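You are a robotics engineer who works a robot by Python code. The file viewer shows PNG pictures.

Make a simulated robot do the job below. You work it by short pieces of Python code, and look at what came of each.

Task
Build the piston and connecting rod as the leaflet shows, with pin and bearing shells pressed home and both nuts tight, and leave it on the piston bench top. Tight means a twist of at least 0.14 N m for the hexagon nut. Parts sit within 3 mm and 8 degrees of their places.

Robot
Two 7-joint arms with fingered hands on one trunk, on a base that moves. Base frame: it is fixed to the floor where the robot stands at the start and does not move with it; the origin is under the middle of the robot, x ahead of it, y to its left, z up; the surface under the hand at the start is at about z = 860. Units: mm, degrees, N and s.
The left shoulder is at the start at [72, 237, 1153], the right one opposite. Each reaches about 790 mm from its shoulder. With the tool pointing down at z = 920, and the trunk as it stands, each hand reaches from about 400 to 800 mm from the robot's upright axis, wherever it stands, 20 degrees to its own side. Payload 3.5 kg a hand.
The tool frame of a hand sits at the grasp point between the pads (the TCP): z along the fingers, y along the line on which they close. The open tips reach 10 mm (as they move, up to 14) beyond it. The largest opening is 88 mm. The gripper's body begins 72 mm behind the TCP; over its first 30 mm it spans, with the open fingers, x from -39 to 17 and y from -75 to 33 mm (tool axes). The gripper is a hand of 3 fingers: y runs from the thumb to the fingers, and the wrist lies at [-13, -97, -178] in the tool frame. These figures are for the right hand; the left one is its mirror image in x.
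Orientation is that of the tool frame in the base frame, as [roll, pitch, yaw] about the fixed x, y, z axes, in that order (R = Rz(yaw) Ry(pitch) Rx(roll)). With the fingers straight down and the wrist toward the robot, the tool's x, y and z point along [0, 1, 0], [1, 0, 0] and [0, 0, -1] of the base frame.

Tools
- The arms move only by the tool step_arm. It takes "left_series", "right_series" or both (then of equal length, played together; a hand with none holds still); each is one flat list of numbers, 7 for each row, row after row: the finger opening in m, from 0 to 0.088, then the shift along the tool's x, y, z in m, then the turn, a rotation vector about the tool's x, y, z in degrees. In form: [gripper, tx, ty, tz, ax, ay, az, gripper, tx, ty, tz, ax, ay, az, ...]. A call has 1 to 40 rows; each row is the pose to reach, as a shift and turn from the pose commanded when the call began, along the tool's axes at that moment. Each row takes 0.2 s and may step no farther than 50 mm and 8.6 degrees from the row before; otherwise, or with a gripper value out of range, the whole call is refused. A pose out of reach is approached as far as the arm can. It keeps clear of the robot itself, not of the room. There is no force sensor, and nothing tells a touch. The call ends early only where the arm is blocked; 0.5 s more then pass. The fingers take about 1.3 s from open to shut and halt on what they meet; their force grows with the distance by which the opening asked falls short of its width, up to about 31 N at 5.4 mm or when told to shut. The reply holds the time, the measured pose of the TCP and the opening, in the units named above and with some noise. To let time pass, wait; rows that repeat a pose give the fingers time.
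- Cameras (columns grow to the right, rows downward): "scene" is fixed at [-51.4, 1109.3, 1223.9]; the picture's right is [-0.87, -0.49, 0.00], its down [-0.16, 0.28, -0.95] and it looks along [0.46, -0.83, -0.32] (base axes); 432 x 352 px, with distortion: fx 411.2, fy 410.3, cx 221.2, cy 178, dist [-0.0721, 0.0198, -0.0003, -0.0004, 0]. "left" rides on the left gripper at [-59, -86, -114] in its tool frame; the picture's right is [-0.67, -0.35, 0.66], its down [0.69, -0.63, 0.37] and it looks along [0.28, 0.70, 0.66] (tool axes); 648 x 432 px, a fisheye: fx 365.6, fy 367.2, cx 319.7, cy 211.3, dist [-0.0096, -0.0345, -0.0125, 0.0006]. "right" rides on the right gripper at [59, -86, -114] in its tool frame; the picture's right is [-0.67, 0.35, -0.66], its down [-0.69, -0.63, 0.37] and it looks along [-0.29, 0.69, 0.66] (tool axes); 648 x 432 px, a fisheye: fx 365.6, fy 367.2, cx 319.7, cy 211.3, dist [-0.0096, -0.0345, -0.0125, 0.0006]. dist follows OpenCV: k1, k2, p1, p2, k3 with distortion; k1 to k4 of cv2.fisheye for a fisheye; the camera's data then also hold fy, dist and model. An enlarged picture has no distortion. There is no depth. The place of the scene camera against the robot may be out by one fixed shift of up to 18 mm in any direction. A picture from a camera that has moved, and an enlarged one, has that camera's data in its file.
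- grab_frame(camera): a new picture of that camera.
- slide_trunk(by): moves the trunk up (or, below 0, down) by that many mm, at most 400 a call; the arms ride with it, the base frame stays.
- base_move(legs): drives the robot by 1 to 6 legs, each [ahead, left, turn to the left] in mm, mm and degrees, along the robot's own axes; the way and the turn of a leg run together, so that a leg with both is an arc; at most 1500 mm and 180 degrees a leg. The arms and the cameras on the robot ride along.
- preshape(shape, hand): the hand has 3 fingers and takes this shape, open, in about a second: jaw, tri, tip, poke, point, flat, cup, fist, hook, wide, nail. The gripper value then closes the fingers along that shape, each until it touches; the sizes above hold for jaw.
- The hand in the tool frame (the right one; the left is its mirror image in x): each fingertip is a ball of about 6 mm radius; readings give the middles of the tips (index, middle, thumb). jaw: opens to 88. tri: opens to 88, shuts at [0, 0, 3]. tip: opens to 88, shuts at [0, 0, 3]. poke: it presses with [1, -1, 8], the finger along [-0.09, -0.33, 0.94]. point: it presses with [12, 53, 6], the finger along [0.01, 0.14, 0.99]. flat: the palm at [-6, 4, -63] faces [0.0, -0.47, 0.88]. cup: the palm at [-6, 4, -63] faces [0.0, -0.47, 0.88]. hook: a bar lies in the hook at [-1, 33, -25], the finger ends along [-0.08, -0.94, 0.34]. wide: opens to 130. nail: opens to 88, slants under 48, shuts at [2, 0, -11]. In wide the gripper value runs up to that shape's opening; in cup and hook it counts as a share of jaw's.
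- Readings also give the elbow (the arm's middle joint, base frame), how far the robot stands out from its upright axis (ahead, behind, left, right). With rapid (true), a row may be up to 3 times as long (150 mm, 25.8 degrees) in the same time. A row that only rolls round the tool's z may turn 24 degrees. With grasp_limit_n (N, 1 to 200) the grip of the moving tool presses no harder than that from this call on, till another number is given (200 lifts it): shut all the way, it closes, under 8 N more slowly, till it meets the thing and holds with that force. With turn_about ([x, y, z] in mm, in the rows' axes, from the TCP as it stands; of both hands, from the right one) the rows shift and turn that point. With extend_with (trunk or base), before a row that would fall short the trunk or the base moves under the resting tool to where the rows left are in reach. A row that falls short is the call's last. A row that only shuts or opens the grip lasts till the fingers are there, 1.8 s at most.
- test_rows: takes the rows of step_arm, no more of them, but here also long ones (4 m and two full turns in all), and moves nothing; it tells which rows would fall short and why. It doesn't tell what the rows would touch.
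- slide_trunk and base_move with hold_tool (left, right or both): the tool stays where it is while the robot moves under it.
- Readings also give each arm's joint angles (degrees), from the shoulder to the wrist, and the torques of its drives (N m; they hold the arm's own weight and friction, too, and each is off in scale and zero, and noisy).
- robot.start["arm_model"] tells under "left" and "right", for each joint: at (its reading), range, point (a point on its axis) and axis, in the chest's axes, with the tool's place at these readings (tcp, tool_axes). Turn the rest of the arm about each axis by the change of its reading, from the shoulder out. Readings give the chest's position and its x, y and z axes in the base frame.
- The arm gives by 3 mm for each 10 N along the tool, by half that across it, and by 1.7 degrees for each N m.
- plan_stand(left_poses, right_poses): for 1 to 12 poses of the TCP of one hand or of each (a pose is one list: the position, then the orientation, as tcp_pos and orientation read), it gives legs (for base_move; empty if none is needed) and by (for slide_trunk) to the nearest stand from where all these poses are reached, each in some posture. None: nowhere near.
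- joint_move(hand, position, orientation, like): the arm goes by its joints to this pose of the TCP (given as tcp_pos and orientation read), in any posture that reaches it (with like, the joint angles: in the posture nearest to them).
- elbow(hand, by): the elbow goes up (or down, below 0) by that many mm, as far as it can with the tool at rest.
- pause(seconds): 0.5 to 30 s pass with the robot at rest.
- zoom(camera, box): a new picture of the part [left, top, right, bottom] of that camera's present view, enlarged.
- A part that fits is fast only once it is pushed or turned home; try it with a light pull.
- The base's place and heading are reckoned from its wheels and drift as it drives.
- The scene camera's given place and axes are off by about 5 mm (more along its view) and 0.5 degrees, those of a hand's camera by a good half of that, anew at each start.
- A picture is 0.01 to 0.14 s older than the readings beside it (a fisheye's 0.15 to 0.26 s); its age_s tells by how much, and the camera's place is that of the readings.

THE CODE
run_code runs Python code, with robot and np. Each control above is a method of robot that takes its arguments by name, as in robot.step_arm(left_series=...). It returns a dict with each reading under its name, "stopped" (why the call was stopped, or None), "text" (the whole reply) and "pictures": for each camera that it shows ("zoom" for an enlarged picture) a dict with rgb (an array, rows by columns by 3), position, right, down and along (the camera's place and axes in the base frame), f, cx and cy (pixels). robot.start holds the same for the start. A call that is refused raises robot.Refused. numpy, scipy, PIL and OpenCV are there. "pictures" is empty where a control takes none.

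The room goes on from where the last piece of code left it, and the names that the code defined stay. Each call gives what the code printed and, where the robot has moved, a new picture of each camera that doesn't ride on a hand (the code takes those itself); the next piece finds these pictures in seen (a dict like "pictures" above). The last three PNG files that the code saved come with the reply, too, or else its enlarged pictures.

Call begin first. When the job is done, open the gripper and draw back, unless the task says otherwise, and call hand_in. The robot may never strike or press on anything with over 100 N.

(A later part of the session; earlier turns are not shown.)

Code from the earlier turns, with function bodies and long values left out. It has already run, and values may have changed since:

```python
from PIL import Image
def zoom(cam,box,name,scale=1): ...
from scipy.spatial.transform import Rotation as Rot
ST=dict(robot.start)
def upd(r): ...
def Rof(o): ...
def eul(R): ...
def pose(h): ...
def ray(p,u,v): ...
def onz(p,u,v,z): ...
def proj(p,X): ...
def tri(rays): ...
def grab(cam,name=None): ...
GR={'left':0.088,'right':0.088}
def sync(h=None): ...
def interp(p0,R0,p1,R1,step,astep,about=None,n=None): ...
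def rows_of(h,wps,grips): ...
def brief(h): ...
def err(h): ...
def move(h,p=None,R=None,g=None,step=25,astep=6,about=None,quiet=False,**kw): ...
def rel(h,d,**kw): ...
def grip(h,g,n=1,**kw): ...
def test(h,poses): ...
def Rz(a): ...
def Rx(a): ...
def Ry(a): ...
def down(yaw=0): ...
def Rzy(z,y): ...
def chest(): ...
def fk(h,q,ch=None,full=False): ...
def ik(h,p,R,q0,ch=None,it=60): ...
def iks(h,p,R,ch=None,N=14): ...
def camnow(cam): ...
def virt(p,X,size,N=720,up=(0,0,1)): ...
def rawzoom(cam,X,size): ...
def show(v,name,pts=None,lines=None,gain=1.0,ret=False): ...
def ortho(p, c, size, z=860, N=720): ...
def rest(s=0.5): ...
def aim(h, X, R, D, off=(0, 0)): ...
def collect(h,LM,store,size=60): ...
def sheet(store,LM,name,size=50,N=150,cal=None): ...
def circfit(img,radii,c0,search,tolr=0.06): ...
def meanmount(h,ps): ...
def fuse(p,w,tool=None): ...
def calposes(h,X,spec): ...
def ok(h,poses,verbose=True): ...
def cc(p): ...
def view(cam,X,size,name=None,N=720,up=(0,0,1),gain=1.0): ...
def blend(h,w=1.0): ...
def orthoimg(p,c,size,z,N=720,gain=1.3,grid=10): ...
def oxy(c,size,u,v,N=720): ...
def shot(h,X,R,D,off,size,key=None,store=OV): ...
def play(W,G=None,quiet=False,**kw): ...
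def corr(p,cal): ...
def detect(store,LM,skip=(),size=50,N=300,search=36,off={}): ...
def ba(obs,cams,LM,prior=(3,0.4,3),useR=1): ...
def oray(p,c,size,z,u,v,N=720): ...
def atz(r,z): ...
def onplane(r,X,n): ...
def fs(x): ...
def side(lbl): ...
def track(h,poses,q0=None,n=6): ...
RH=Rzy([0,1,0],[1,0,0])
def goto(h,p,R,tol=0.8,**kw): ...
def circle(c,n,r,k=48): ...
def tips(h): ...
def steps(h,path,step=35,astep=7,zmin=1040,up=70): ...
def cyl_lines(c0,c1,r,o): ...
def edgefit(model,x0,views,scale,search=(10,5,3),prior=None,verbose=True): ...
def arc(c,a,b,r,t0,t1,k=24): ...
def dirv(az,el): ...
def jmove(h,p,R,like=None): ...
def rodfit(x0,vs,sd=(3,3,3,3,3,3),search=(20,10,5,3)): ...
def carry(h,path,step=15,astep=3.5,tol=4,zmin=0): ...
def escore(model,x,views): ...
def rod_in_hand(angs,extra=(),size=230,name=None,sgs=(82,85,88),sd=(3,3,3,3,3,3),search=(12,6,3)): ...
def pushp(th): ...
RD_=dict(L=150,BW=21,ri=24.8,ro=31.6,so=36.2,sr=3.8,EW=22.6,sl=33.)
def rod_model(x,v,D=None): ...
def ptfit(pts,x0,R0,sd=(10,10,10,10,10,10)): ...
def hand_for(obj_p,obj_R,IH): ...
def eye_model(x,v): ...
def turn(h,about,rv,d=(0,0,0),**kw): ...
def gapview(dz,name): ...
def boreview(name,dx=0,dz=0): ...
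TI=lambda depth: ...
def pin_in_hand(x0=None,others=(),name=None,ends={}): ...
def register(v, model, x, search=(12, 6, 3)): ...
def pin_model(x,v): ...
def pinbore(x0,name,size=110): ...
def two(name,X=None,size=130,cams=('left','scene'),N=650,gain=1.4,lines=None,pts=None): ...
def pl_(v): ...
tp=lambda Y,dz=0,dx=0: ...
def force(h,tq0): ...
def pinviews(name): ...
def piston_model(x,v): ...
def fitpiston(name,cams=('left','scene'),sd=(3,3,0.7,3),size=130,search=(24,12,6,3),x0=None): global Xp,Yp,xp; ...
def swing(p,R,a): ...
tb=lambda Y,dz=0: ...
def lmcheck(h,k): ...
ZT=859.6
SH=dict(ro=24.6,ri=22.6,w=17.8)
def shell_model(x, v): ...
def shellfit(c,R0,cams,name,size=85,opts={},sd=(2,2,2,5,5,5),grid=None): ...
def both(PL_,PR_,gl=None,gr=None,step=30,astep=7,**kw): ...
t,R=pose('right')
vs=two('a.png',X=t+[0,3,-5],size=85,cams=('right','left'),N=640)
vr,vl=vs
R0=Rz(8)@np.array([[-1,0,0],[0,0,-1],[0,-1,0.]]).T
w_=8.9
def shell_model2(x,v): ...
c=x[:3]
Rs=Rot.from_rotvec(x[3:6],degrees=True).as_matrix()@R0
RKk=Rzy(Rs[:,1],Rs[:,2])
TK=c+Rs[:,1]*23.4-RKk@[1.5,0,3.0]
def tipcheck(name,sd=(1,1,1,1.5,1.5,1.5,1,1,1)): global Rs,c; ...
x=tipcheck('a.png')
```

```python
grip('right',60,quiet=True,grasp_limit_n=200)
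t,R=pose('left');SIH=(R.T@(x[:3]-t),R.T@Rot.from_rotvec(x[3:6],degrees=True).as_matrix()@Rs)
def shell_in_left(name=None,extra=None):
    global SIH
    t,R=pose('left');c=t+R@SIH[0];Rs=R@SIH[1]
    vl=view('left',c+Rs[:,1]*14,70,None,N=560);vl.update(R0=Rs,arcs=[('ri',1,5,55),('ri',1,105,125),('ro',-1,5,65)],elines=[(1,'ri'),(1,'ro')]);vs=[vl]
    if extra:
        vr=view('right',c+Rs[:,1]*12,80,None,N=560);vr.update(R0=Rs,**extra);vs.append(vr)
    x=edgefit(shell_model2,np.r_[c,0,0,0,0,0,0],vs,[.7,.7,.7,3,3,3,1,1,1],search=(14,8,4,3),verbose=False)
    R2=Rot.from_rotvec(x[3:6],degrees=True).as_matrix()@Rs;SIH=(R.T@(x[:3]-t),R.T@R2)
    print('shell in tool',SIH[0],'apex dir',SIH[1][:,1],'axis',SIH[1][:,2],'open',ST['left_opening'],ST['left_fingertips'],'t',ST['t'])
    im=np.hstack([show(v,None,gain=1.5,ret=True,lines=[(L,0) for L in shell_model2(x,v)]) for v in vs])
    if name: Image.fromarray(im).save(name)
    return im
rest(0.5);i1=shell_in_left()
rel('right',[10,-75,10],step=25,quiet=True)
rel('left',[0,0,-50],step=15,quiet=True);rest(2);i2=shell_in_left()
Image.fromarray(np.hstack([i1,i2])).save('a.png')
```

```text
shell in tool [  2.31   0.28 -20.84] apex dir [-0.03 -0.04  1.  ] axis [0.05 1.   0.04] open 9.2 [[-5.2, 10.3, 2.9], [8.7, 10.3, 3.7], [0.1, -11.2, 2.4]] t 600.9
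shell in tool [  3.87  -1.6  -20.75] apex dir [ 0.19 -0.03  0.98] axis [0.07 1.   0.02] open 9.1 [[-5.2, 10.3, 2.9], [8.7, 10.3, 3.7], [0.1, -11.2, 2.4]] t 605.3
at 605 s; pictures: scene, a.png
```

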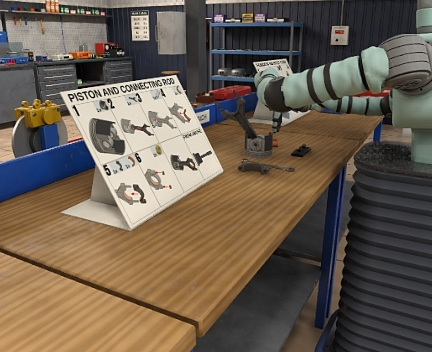

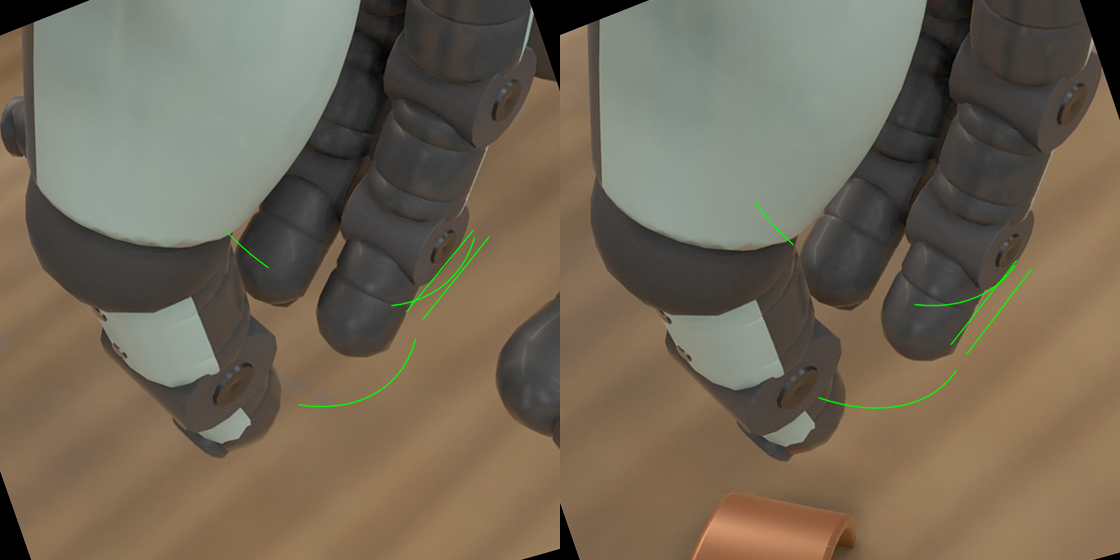

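```python
grip('left',60,quiet=True,grasp_limit_n=200)
move('left',[490,-230,990],down(-60),step=25,quiet=True);rest()
ps=cc(dict(grab('scene'),cam='scene'))
vs=two('a.png',X=np.array([500,-235,870.]),size=150,cams=('left','scene'),N=560)
print(brief('right'),brief('left'))
```

```text
right: [515.1, -328.6, 984.5] [-112.2, -84.9, 30.2] open 60.4 q [23.3, 50.0, -15.8, 91.1, 145.0, -51.1, 26.6] left: [489.8, -230.7, 989.8] [-179.9, -0.2, 29.7] open 58.9 q [83.8, 26.1, -63.0, 89.9, 88.6, -73.6, 40.2]
at 608 s; pictures: scene, a.png
```

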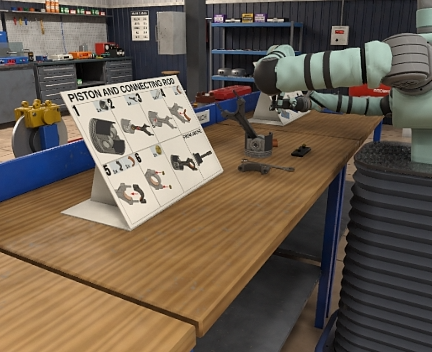

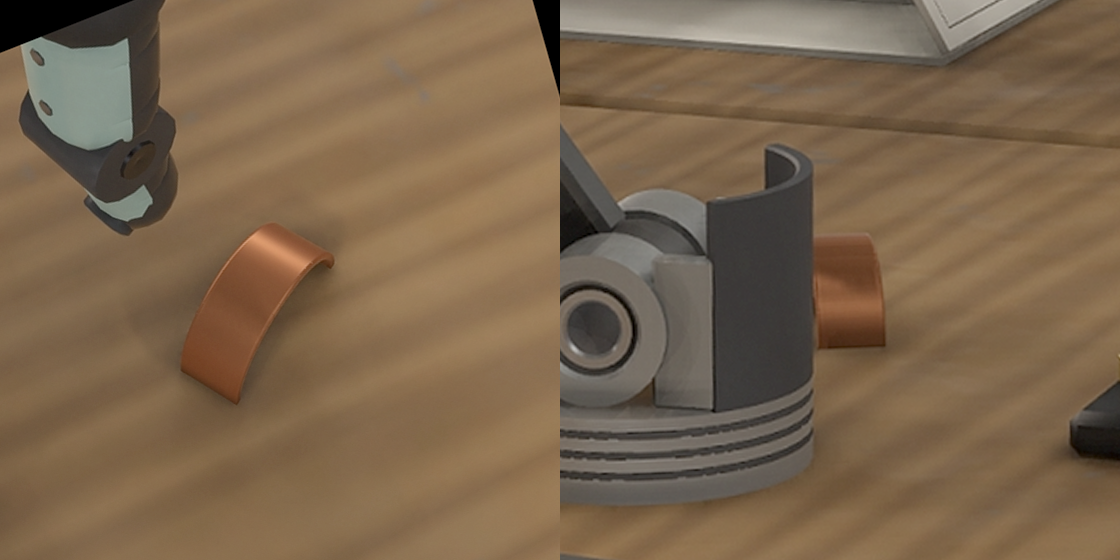

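```python
import inspect
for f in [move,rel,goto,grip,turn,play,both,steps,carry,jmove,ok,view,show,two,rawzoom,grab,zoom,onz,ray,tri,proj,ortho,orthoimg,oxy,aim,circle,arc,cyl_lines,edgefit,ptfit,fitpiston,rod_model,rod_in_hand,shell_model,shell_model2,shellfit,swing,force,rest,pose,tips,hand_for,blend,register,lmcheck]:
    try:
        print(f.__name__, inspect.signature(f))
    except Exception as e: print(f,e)
print(brief())
from PIL import Image
for c,n in zip(['scene','left','right'],'abc'):
    p=grab(c)
    Image.fromarray(p['rgb']).resize((p['rgb'].shape[1]*2,p['rgb'].shape[0]*2),Image.LANCZOS).save(n+'.png')
```

```text
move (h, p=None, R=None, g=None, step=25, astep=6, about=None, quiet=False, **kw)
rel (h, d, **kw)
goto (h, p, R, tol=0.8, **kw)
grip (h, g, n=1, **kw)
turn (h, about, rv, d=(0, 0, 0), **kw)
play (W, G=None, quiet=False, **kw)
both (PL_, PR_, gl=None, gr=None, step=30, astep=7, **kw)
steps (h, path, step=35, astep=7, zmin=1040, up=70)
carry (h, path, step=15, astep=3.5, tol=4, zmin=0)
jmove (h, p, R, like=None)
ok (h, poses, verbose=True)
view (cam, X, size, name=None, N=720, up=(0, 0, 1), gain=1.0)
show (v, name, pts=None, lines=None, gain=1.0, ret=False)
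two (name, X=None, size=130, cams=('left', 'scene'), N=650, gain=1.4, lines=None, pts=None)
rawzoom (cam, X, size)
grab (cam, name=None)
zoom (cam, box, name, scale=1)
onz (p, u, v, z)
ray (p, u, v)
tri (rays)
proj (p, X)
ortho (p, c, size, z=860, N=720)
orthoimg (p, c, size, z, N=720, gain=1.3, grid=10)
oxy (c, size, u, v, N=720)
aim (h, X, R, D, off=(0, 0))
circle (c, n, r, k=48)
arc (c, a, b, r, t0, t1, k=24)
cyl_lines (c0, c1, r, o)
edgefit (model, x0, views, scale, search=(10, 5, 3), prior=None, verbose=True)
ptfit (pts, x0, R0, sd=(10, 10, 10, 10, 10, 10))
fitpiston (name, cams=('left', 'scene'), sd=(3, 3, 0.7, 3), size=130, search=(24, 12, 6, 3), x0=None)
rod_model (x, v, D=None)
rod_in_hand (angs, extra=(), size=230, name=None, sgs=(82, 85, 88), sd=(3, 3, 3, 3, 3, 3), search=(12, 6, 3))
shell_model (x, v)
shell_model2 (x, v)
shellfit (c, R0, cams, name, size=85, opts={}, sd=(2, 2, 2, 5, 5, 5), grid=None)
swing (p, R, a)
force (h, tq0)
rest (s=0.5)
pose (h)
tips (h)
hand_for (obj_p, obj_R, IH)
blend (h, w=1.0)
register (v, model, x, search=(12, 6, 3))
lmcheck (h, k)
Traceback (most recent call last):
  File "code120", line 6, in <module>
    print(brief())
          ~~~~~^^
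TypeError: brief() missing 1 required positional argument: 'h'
at 608 s; pictures: none, as the robot has not moved
```

```python
from PIL import Image
for c,n in zip(['scene','left','right'],'abc'):
    p=grab(c)
    Image.fromarray(p['rgb']).resize((p['rgb'].shape[1]*2,p['rgb'].shape[0]*2),Image.LANCZOS).save(n+'.png')
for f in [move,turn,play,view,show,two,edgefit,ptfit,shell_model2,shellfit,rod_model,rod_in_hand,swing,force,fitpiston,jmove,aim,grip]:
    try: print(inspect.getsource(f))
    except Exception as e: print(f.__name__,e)
```

```text
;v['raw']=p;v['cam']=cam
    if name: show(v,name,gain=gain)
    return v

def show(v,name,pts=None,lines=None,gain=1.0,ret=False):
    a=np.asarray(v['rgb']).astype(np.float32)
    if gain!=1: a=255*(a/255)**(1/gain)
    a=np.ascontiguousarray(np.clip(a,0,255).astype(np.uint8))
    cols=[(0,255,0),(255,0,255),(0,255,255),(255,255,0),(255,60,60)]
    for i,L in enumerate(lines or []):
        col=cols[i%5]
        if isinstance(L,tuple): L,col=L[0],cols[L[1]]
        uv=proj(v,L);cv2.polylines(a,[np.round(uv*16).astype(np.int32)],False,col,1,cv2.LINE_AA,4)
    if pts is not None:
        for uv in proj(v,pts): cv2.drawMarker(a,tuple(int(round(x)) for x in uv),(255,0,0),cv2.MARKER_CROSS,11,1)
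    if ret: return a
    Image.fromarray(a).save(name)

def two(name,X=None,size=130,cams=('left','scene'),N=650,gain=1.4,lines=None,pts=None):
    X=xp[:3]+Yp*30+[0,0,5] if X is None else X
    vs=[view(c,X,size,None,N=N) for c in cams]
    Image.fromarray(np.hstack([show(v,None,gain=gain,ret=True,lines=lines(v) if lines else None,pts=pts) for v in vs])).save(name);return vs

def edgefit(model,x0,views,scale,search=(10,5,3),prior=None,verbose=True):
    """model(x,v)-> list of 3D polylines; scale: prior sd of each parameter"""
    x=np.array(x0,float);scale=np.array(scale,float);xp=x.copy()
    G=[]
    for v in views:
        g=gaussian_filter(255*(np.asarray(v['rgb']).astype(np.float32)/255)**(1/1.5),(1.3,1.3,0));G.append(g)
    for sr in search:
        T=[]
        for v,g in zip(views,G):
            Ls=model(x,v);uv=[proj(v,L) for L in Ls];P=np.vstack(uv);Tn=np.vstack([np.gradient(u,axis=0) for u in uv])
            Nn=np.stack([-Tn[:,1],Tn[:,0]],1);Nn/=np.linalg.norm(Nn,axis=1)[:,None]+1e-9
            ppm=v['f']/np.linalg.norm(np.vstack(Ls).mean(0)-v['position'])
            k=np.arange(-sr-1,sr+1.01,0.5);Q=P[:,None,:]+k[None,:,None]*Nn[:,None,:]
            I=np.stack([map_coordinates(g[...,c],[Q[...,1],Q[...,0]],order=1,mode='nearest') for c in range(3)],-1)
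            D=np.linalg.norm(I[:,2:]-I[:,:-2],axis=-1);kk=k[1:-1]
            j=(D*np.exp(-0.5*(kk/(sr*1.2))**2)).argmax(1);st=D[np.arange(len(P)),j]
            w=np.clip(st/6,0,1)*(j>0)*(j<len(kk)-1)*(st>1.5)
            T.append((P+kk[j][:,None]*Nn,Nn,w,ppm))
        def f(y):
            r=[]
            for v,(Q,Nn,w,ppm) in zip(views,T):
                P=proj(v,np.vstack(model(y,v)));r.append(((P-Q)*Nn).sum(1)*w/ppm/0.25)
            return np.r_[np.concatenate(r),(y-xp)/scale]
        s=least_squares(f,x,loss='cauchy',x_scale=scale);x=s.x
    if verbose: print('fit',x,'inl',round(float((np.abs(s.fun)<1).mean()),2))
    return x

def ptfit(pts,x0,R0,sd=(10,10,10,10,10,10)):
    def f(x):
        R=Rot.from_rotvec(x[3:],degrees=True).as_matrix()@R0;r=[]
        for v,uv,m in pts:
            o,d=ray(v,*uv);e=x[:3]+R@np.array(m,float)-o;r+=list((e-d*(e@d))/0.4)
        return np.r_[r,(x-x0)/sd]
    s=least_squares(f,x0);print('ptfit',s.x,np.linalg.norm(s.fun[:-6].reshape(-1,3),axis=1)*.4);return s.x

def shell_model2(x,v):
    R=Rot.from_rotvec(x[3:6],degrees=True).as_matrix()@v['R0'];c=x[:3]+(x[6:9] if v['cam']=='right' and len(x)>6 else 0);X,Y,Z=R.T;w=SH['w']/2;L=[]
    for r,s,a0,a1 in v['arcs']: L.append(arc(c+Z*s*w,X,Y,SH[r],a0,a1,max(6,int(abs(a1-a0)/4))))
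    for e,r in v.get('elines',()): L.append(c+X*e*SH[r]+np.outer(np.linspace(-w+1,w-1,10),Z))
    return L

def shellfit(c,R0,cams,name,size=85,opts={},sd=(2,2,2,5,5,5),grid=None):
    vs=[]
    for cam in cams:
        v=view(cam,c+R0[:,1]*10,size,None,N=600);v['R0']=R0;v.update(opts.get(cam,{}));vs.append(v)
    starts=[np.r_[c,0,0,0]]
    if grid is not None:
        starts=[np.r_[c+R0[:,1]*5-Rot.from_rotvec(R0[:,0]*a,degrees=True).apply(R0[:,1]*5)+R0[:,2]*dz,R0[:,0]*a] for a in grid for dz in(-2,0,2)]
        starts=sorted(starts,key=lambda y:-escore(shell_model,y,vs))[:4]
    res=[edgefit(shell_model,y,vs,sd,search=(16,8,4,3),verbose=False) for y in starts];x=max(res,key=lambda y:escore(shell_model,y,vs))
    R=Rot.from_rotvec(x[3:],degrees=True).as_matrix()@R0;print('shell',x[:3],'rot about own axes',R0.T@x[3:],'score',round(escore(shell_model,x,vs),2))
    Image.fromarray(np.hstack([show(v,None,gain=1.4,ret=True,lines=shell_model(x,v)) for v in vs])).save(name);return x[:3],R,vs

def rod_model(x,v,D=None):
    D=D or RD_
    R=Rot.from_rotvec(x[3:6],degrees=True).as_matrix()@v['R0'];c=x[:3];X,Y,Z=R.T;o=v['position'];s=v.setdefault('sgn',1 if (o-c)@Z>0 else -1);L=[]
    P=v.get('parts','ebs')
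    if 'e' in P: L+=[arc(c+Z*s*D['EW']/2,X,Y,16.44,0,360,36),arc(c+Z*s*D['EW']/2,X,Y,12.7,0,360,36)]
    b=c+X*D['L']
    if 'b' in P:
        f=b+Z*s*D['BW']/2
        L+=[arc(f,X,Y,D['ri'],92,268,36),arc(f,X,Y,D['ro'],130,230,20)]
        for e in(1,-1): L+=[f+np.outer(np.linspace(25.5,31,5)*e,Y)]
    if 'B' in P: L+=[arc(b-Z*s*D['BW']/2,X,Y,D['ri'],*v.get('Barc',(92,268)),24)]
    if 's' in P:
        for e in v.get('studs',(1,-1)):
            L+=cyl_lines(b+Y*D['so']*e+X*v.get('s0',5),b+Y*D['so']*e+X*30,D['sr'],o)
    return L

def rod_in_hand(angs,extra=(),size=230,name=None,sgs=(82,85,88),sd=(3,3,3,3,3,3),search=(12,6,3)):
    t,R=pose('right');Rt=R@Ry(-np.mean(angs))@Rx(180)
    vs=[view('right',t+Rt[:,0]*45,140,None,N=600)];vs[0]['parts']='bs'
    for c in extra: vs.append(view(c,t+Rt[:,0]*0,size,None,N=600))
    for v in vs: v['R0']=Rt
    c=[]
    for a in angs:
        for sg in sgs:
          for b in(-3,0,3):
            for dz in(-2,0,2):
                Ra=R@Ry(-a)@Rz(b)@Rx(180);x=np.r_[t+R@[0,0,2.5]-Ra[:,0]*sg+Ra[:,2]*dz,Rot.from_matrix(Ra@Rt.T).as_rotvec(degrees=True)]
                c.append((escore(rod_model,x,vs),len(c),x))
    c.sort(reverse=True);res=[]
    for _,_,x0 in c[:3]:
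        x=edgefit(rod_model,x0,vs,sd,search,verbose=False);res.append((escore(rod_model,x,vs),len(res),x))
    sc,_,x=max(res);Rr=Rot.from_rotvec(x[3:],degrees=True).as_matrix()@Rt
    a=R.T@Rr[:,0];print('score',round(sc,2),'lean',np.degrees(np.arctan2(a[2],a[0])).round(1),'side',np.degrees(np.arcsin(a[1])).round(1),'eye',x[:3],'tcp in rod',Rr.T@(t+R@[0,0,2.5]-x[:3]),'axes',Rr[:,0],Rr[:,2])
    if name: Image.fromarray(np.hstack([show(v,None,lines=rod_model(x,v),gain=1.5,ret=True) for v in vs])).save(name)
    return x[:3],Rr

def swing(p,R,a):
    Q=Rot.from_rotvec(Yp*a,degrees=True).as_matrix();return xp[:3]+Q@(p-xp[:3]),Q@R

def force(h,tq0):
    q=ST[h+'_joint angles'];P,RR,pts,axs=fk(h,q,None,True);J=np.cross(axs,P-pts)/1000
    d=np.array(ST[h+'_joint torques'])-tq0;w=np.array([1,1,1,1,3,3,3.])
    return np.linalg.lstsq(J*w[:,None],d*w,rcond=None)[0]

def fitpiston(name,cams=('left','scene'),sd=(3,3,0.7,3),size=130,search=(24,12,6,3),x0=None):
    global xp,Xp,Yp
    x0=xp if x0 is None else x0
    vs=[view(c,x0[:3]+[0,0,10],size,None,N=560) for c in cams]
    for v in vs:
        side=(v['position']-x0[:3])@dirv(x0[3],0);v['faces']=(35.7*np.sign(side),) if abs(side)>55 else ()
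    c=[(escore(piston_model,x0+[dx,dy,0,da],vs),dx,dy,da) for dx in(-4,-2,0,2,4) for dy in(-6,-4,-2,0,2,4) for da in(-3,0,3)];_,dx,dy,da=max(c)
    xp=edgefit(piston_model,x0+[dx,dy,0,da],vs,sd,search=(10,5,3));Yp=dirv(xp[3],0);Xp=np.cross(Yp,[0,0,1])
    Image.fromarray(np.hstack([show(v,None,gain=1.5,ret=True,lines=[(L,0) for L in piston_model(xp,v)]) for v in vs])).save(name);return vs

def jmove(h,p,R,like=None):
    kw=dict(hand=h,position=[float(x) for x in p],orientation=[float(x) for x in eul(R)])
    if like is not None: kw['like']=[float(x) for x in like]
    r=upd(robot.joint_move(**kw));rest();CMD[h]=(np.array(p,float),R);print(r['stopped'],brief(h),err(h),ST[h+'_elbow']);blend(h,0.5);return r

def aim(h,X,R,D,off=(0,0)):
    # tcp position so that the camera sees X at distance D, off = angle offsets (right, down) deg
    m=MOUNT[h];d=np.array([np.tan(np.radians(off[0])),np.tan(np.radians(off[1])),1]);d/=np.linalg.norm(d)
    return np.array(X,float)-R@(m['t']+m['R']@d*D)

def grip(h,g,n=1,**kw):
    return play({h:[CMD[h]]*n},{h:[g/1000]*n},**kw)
at 608 s; pictures: a.png, b.png, c.png
```

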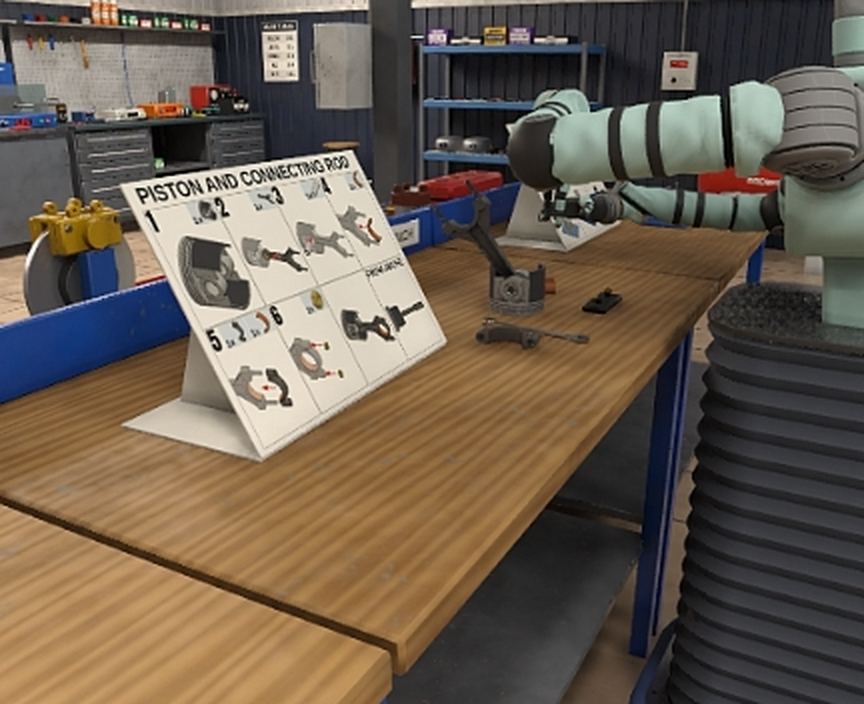

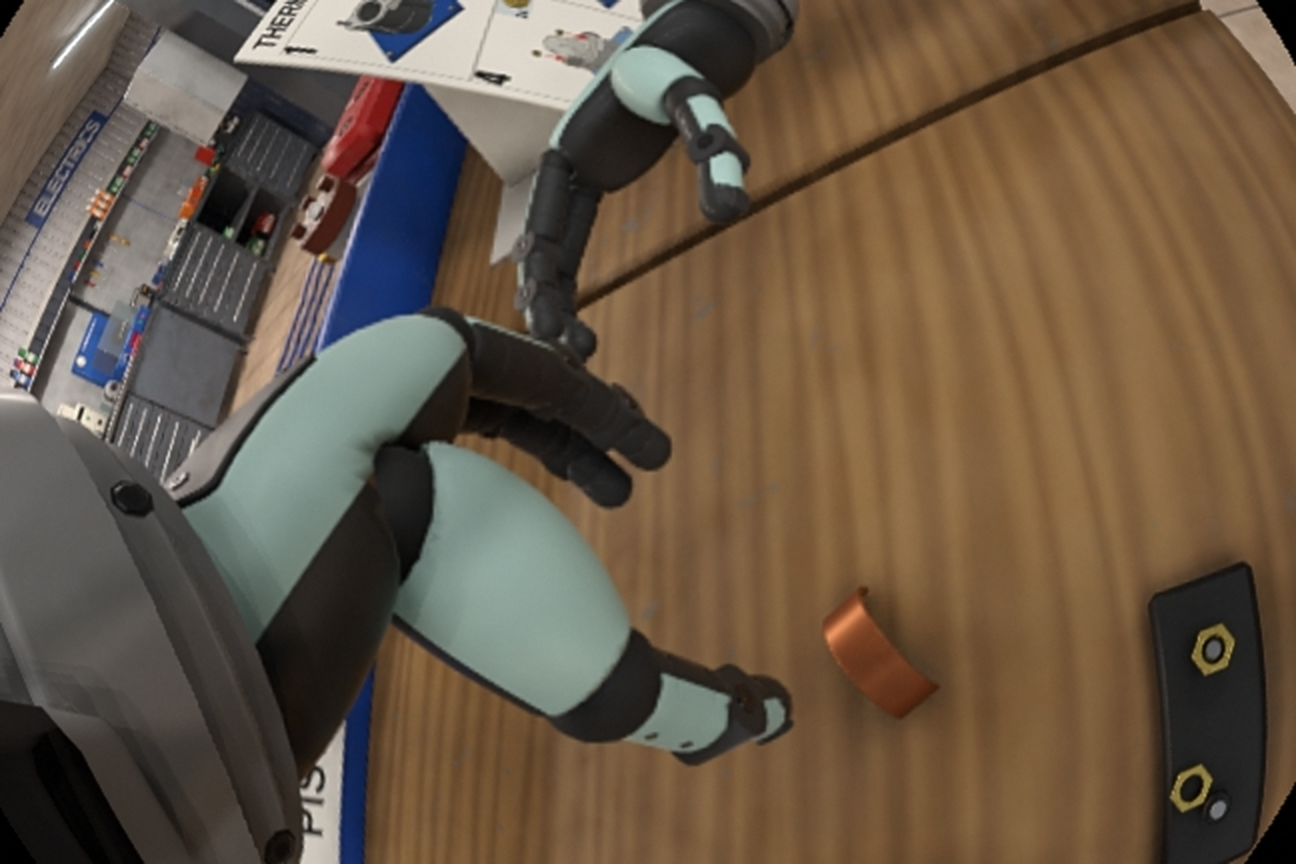

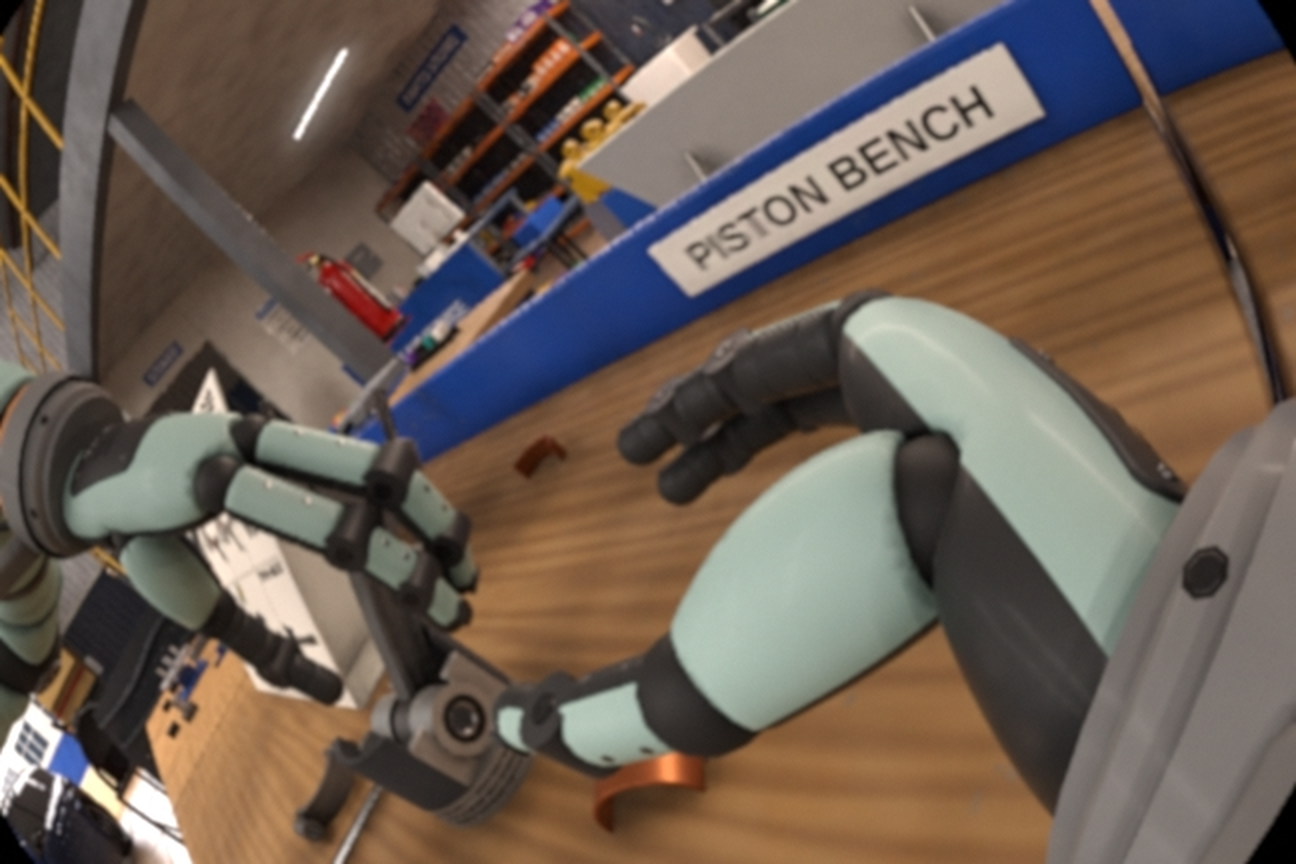

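```python
print(RD_,SH,RH)
zoom('scene',[100,130,190,215],'a.png')
zoom('scene',[150,80,230,170],'b.png')
```

```text
{'L': 150.5, 'BW': np.float64(20.69729137388888), 'ri': 24.9, 'ro': 31.9, 'so': 36.2, 'sr': np.float64(3.721233241829475), 'EW': 22.6, 'sl': 33.0} {'ro': 24.6, 'ri': 22.6, 'w': 17.8} [[0. 1. 0.]
 [0. 0. 1.]
 [1. 0. 0.]]
at 608 s; pictures: a.png, b.png
```

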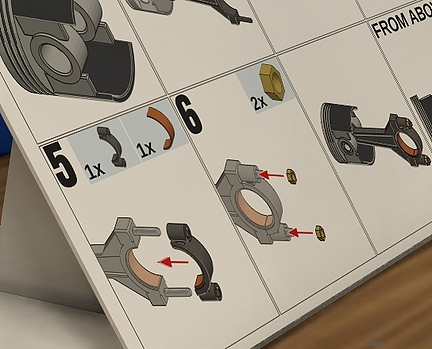

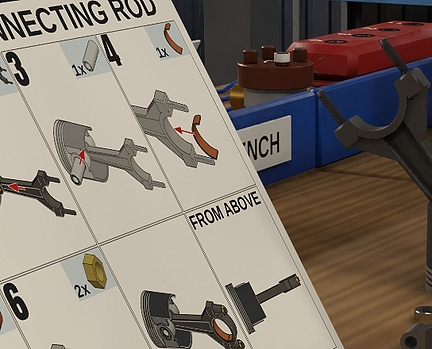

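```python
vs=two('a.png',np.array([500,-240,872.]),size=110,cams=('left','right'),N=650)
for h in ('left','right'): print(brief(h),ST[h+'_elbow'])
```

```text
left: [489.8, -230.7, 989.8] [-179.9, -0.2, 29.7] open 58.9 q [83.8, 26.1, -63.0, 89.9, 88.6, -73.6, 40.2] [363.3, 134.8, 1131.7]
right: [515.1, -328.6, 984.5] [-112.2, -84.9, 30.2] open 60.4 q [23.3, 50.0, -15.8, 91.1, 145.0, -51.1, 26.6] [161.5, -585.0, 989.2]
at 608 s; pictures: a.png
```

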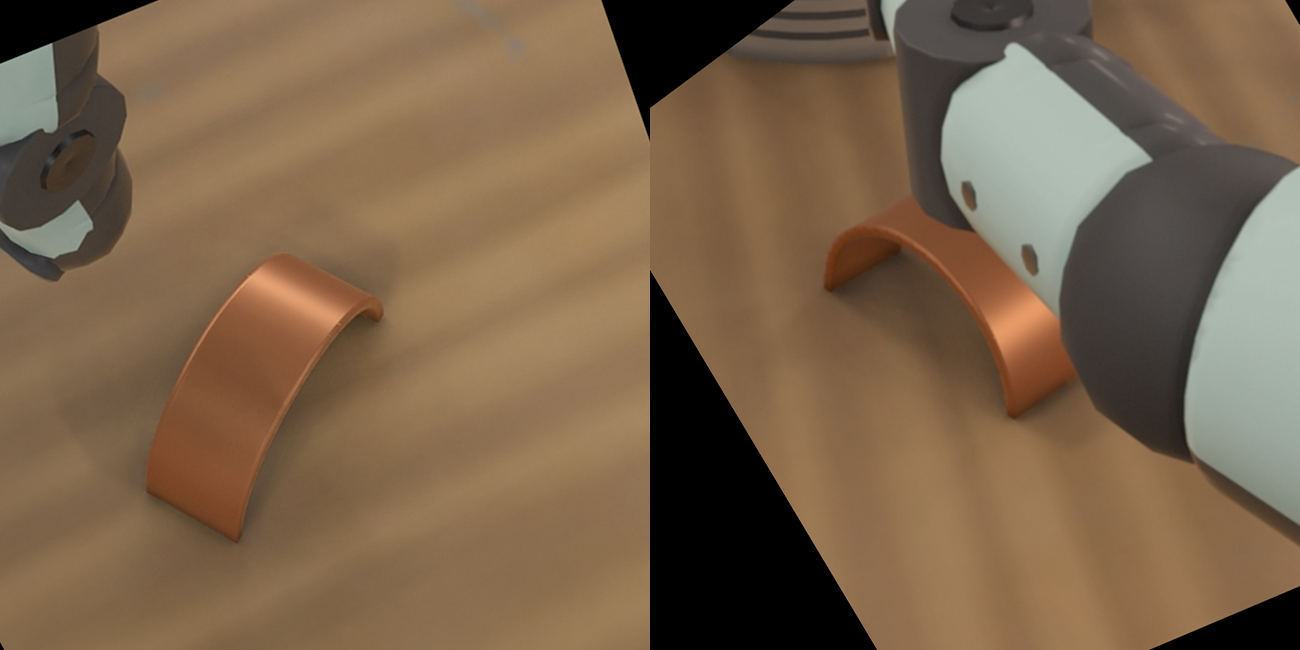

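```python
a=onz(vs[0],147,490,ZT);b=onz(vs[0],239,543,ZT);c=onz(vs[0],381,321,ZT)
d=onz(vs[1],829-650,291,ZT);e=onz(vs[1],1013-650,418,ZT)
print(a,b,c,d,e,np.linalg.norm(a-b),np.linalg.norm(b-c),np.linalg.norm(d-e))
print(np.degrees(np.arctan2(*(c-b)[[1,0]])),np.degrees(np.arctan2(*(e-d)[[1,0]])),np.degrees(np.arctan2(*(a-b)[[1,0]])))
print(ST['left_fingertips'],[k for k in ST])
```

```text
[ 491.7  -201.77  859.6 ] [ 476.07 -211.4   859.6 ] [ 501.47 -252.14  859.6 ] [ 478.84 -210.66  859.6 ] [ 504.27 -251.05  859.6 ] 18.36206027058144 48.00886648662436 47.73126694029795
-58.04785297165944 -57.81665614805023 31.646772249962904
[[-5.2, 36.0, 3.6], [8.8, 36.5, 3.6], [0.4, -36.9, 1.9]] ['stopped', 'text', 't', 'left_tcp_pos', 'left_orientation', 'left_opening', 'left_shape', 'left_fingertips', 'left_joint angles', 'left_joint torques', 'left_elbow', 'right_tcp_pos', 'right_orientation', 'right_opening', 'right_shape', 'right_fingertips', 'right_joint angles', 'right_joint torques', 'right_elbow', 'trunk travel left (down, up)', 'robot x, y, heading', 'stands out', 'chest position', 'chest axes', 'pictures', 'arm_model', 'taken', "right joints allow a turn about the tool's z of", 'right hand out of reach, approached as far as the arm can', "left joints allow a turn about the tool's z of", 'left hand out of reach, approached as far as the arm can']
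at 608 s; pictures: none, as the robot has not moved
```

```python
cB=np.array([496.3,-227.1,ZT]);ax=dirv(32,0);ch=dirv(-58,0)
rel('right',[-25,-50,0])
upd(robot.preshape(shape='poke',hand='left'));rest();GR['left']=ST['left_opening']/1000
print(ST['left_fingertips'],ST['left_opening'])
Rt=Rot.from_rotvec(np.cross([0,0,-1.],ax)*22,degrees=True).as_matrix()@down(-58)
print(Rt[:,2])
b0=cB-ax*22+[0,0,21.5]
ft=np.array(ST['left_fingertips']);k=ft[:,2].argmax();fb=ft[k];print(k,fb)
print(ok('left',[(b0+[0,0,40]-Rt@fb,Rt),(b0-Rt@fb,Rt),(b0+ax*35+[0,0,10]-Rt@fb,Rt)]))
```

```text
right: [488.3, -380.1, 983.9] [-111.4, -84.8, 29.3] open 60.4 q [16.2, 49.2, -4.6, 91.0, 146.4, -62.4, 30.4] err (array([-1.7, -0.1, -1.1]), array([ 0.1, -0. , -0. ]))
[[-2.3, 1.0, 3.2], [7.6, -3.3, -38.5], [-4.9, -1.7, -33.8]] 0.0
[ 0.32  0.2  -0.93]
0 [-2.3  1.   3.2]
True
at 612 s; pictures: scene
```

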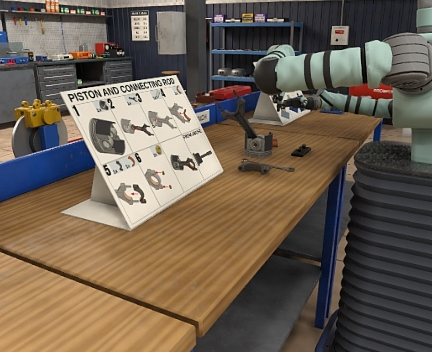

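```python
move('left',b0+[0,0,40]-Rt@fb,Rt);move('left',b0-Rt@fb,Rt,step=12);rest()
print(tips('left')[0],b0,ST['left_elbow'])
RB=np.stack([ch,[0,0,1.],np.cross(ch,[0,0,1.])],1)
vs=two('a.png',cB+[0,0,18],size=100,cams=('left','right'),N=650,lines=lambda v:[(arc(cB+ax*s*8.9,ch,np.array([0,0,1.]),24.6,0,180),0) for s in(1,-1)],pts=[tips('left')[0]])
```

```text
left: [477.9, -237.6, 926.1] [-179.7, -22.0, 31.8] open 0.0 q [82.0, 19.8, -75.0, 96.2, 61.3, -81.9, 57.6] err (array([-0. , -0.2,  1.2]), array([ 0.2,  0.1, -0.1]))
left: [477.2, -237.3, 885.9] [-179.8, -21.9, 31.8] open 0.0 q [78.0, 18.1, -77.3, 93.3, 55.3, -78.1, 56.7] err (array([-0.7,  0.1,  1. ]), array([ 0.1,  0.2, -0.1]))
[ 477.3  -238.11  882.93] [ 477.64 -238.76  881.1 ] [351.3, 102.4, 1087.9]
at 614 s; pictures: scene, a.png
```

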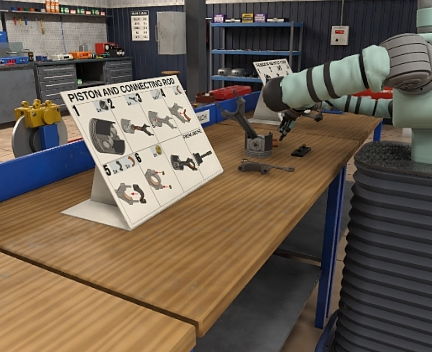

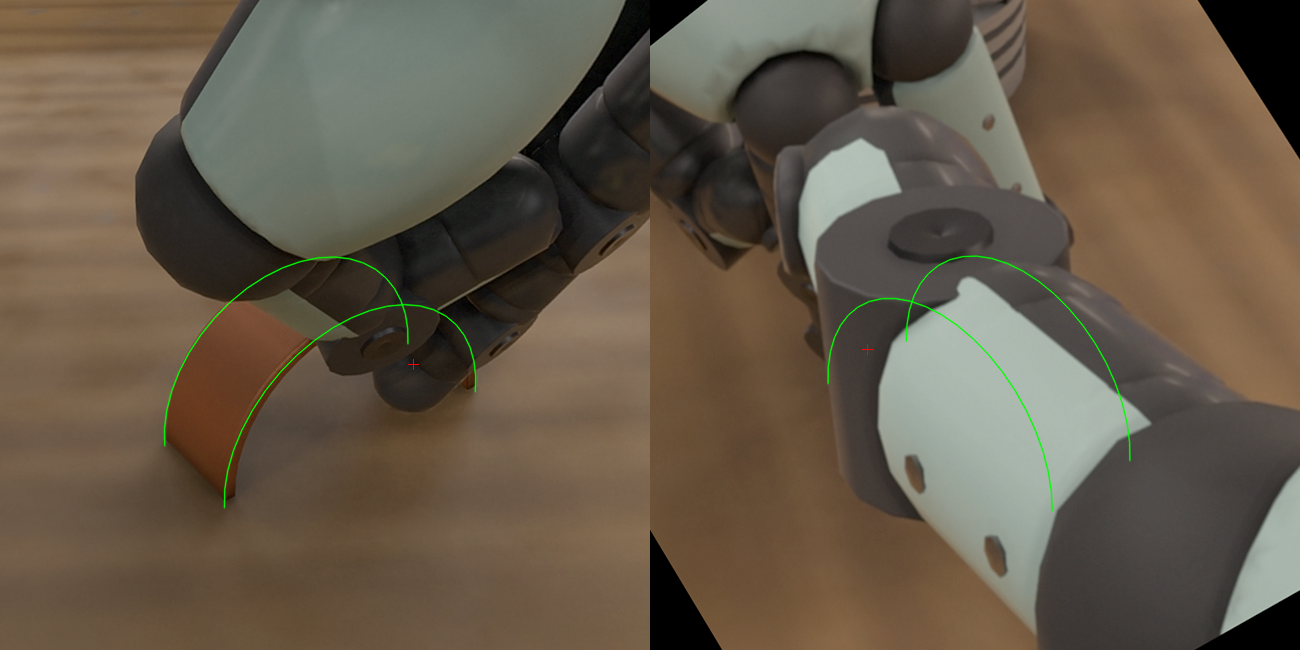

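```python
pts_=[(-22,18.7),(-18,18.7),(-14.5,18.7),(-12,20.3),(-9.5,22),(-7,23.4),(-4,24.8),(-1,26),(2,27),(5,27.5),(8,27.8),(11,28)]
play({'left':[(cB+ax*s+[0,0,z]-Rt@fb,Rt) for s,z in pts_]});rest(1)
rel('left',-ax*15+[0,0,45]);rest()
vs=two('a.png',cB+ax*15+[0,0,10],size=120,cams=('left','scene'),N=650)
```

```text
left: [506.4, -220.6, 890.7] [-179.8, -21.9, 31.8] open 0.0 q [78.6, 20.8, -76.1, 90.7, 57.0, -73.7, 50.8] err (array([ 0.5, -0.7, -0.7]), array([ 0.1,  0.2, -0.1]))
left: [495.1, -227.1, 936.7] [-179.8, -21.9, 31.8] open 0.0 q [83.6, 21.7, -74.3, 95.2, 63.5, -79.9, 54.7] err (array([1.9, 0.8, 0.3]), array([ 0.1,  0.2, -0.1]))
at 620 s; pictures: scene, a.png
```

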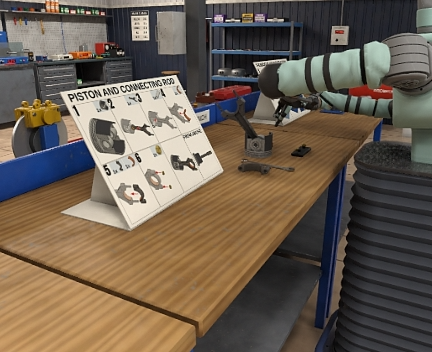

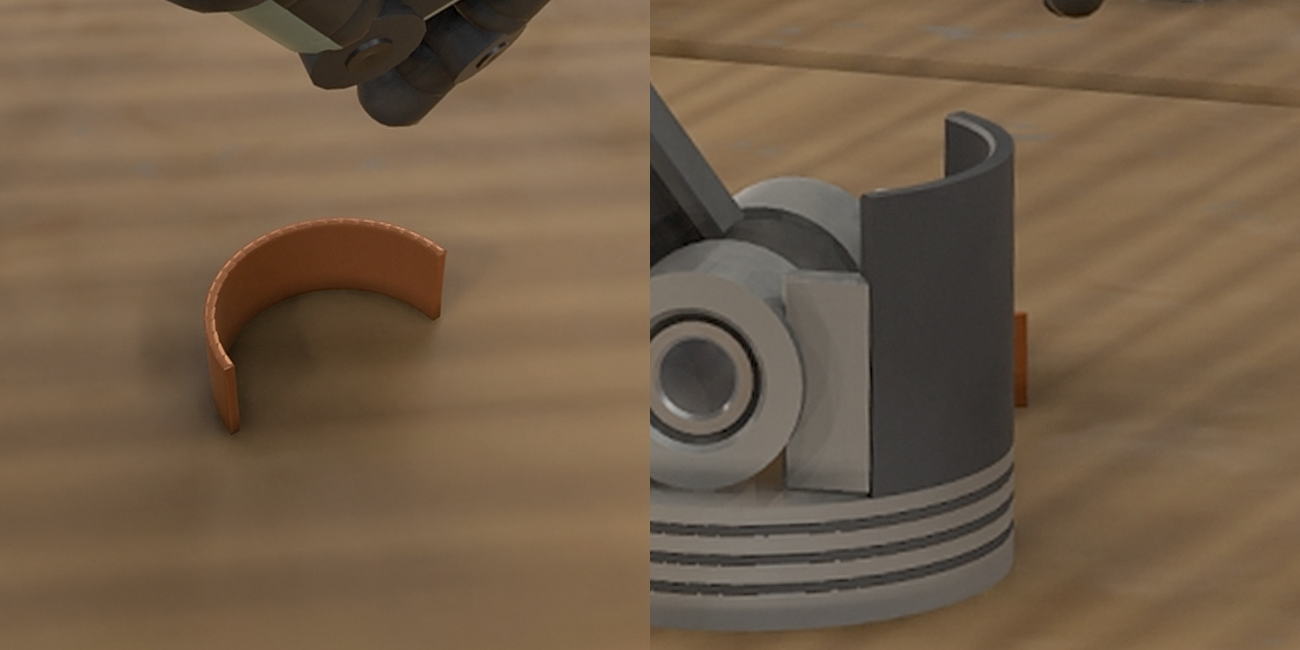

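```python
v=vs[0]
e1=onz(v,234,432,ZT);e2=onz(v,436,318,ZT);print(e1,e2,np.linalg.norm(e1-e2))
X_=(e2-e1)/np.linalg.norm(e2-e1);R0=np.stack([X_,np.cross([0,0,1.],X_),[0,0,1.]],1)
cS,RS,_=shellfit((e1+e2)/2+[0,0,8.9],R0,['left'],'a.png',sd=(2,2,0.2,0.3,0.3,4),opts={'left':{'far':('ri',10,140),'sends':(1,)}})
apx=np.degrees(np.arctan2(RS[1,1],RS[0,1]));print(apx)
psi=apx-122;Rg=down(psi)
pg=cS-dirv(psi,0)*22.8-Rg[:,0]*2;pg[2]=ZT+10.5+3
print(pg,psi,ok('left',[(pg+[0,0,50],Rg),(pg,Rg)]))
```

```text
[ 493.18 -201.42  859.6 ] [ 518.31 -242.02  859.6 ] 47.74581242467775
shell [ 505.03 -222.04  868.4 ] rot about own axes [ 1.54 -1.09  1.64] score 2.52
33.41144076974223
[ 502.47 -199.3   873.1 ] -88.58855923025777 True
at 620 s; pictures: scene, a.png
```

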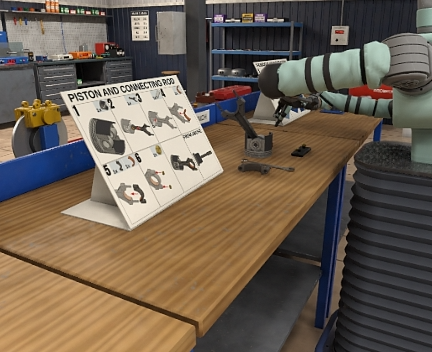

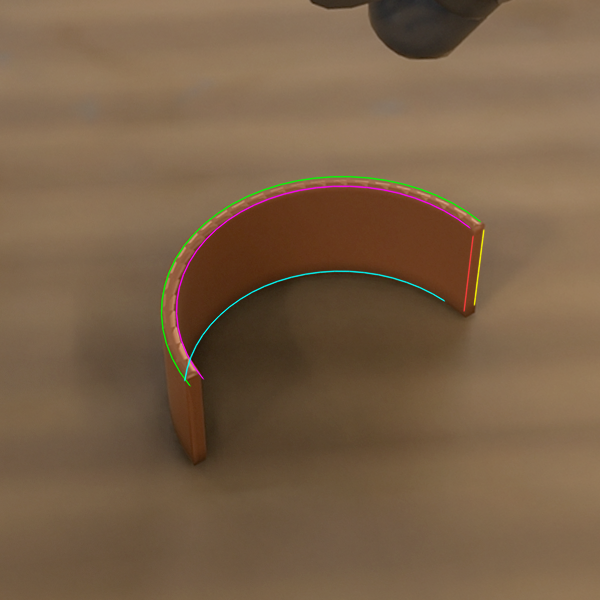

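```python
rel('left',[0,0,25],quiet=True)
upd(robot.preshape(shape='jaw',hand='left'));GR['left']=0.088
move('left',pg+[0,0,70],Rg,g=17);grip('left',17,4,quiet=True)
move('left',pg+[0,0,22],Rg,step=12);rest()
print(ST['left_fingertips'],ST['left_elbow'])
cS,RS,_=shellfit(cS,R0,['left'],'a.png',sd=(2,2,0.2,0.3,0.3,4),opts={'left':{'arc':(20,178)}})
two('b.png',cS+[0,0,60],size=420,cams=('scene','right'))
t,R=pose('left');print(R.T@(cS-t))
```

```text
left: [503.0, -199.7, 944.2] [179.9, -0.1, 1.0] open 15.2 q [78.8, 26.2, -61.9, 77.0, 111.7, -71.7, -10.1] err (array([ 0.5, -0.4,  1.1]), array([-0.1, -0.1, -0.4]))
left: [503.3, -200.0, 895.6] [180.0, -0.1, 1.1] open 15.5 q [74.3, 23.6, -62.8, 73.8, 107.6, -68.4, -14.7] err (array([ 0.8, -0.7,  0.5]), array([ 0. , -0.1, -0.3]))
[[-4.8, 13.9, 3.1], [9.0, 14.9, 2.6], [-0.3, -15.2, 3.2]] [348.8, 136.7, 1080.6]
shell [ 504.74 -222.91  868.41] rot about own axes [ 3.68 -2.33  0.6 ] score 1.58
[ 1.   22.83 27.39]
at 625 s; pictures: scene, a.png, b.png
```

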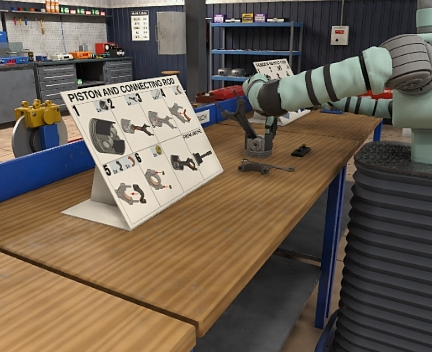

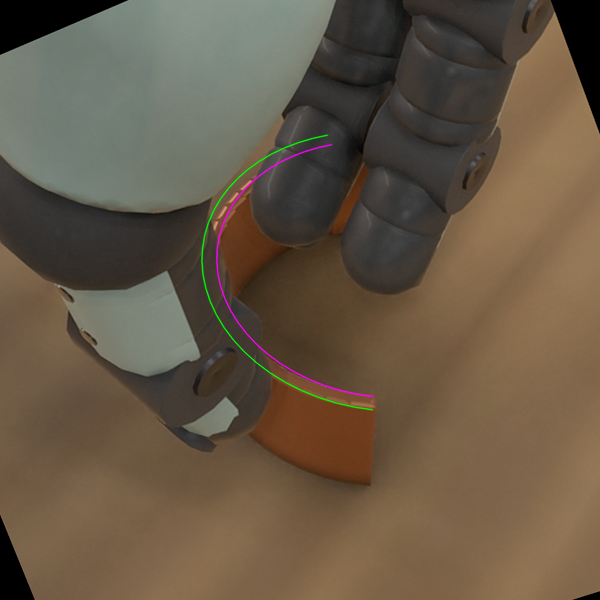

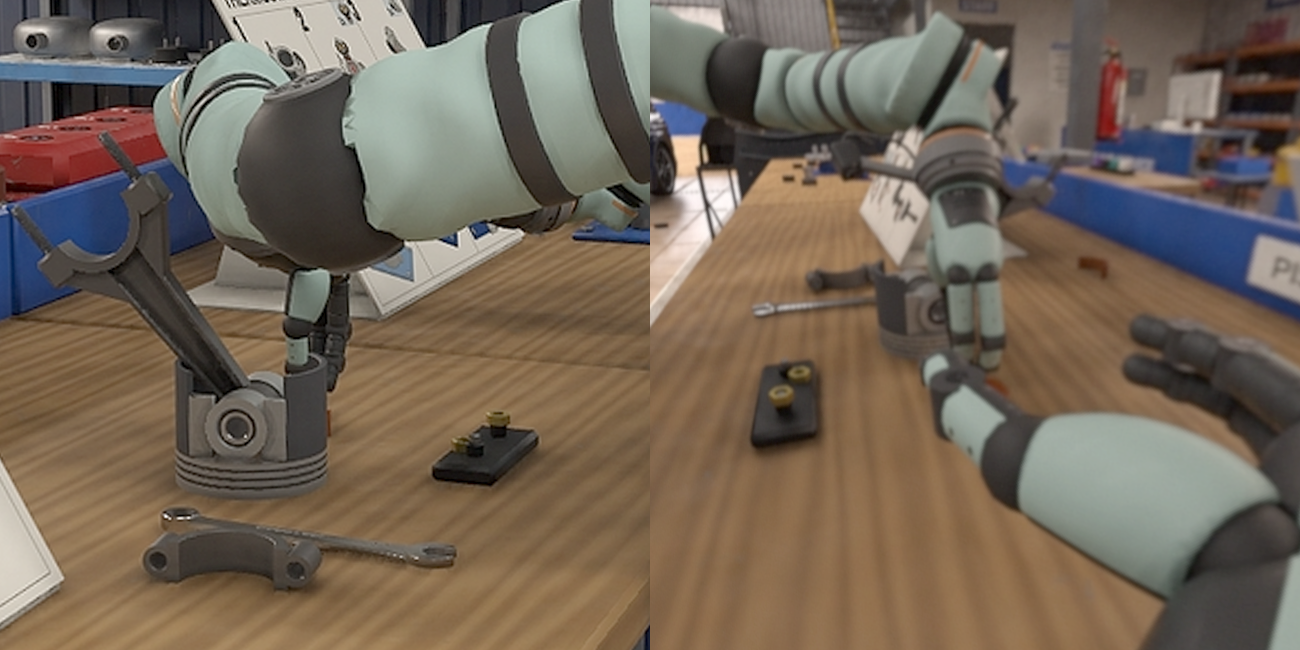

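```python
move('left',pg+[-0.7,0,-0.5],Rg,step=6);rest()
grip('left',0,1,grasp_limit_n=5);rest(1)
print(ST['left_fingertips'],ST['left_opening'])
cS,RS,_=shellfit(cS,R0,['left'],'a.png',sd=(2,2,0.2,0.3,0.3,4),opts={'left':{'arc':(20,178)}})
t,R=pose('left');print(R.T@(cS-t))
```

```text
left: [502.0, -198.7, 873.7] [180.0, -0.1, 1.1] open 15.5 q [72.1, 22.5, -63.2, 72.3, 105.8, -66.7, -16.8] err (array([0.2, 0.6, 1.1]), array([ 0. , -0.1, -0.3]))
left: [502.1, -198.7, 874.0] [180.0, -0.1, 1.1] open 0.0 q [72.1, 22.5, -63.2, 72.3, 105.8, -66.7, -16.8] err (array([0.3, 0.6, 1.4]), array([ 0. , -0.1, -0.3]))
[[-4.8, 6.1, 3.7], [8.0, 5.9, 3.0], [-0.1, -5.8, 1.9]] 0.0
shell [ 504.72 -222.95  868.41] rot about own axes [-0.01 -0.    0.52] score 0.86
[ 2.14 24.3   5.5 ]
at 629 s; pictures: scene, a.png
```

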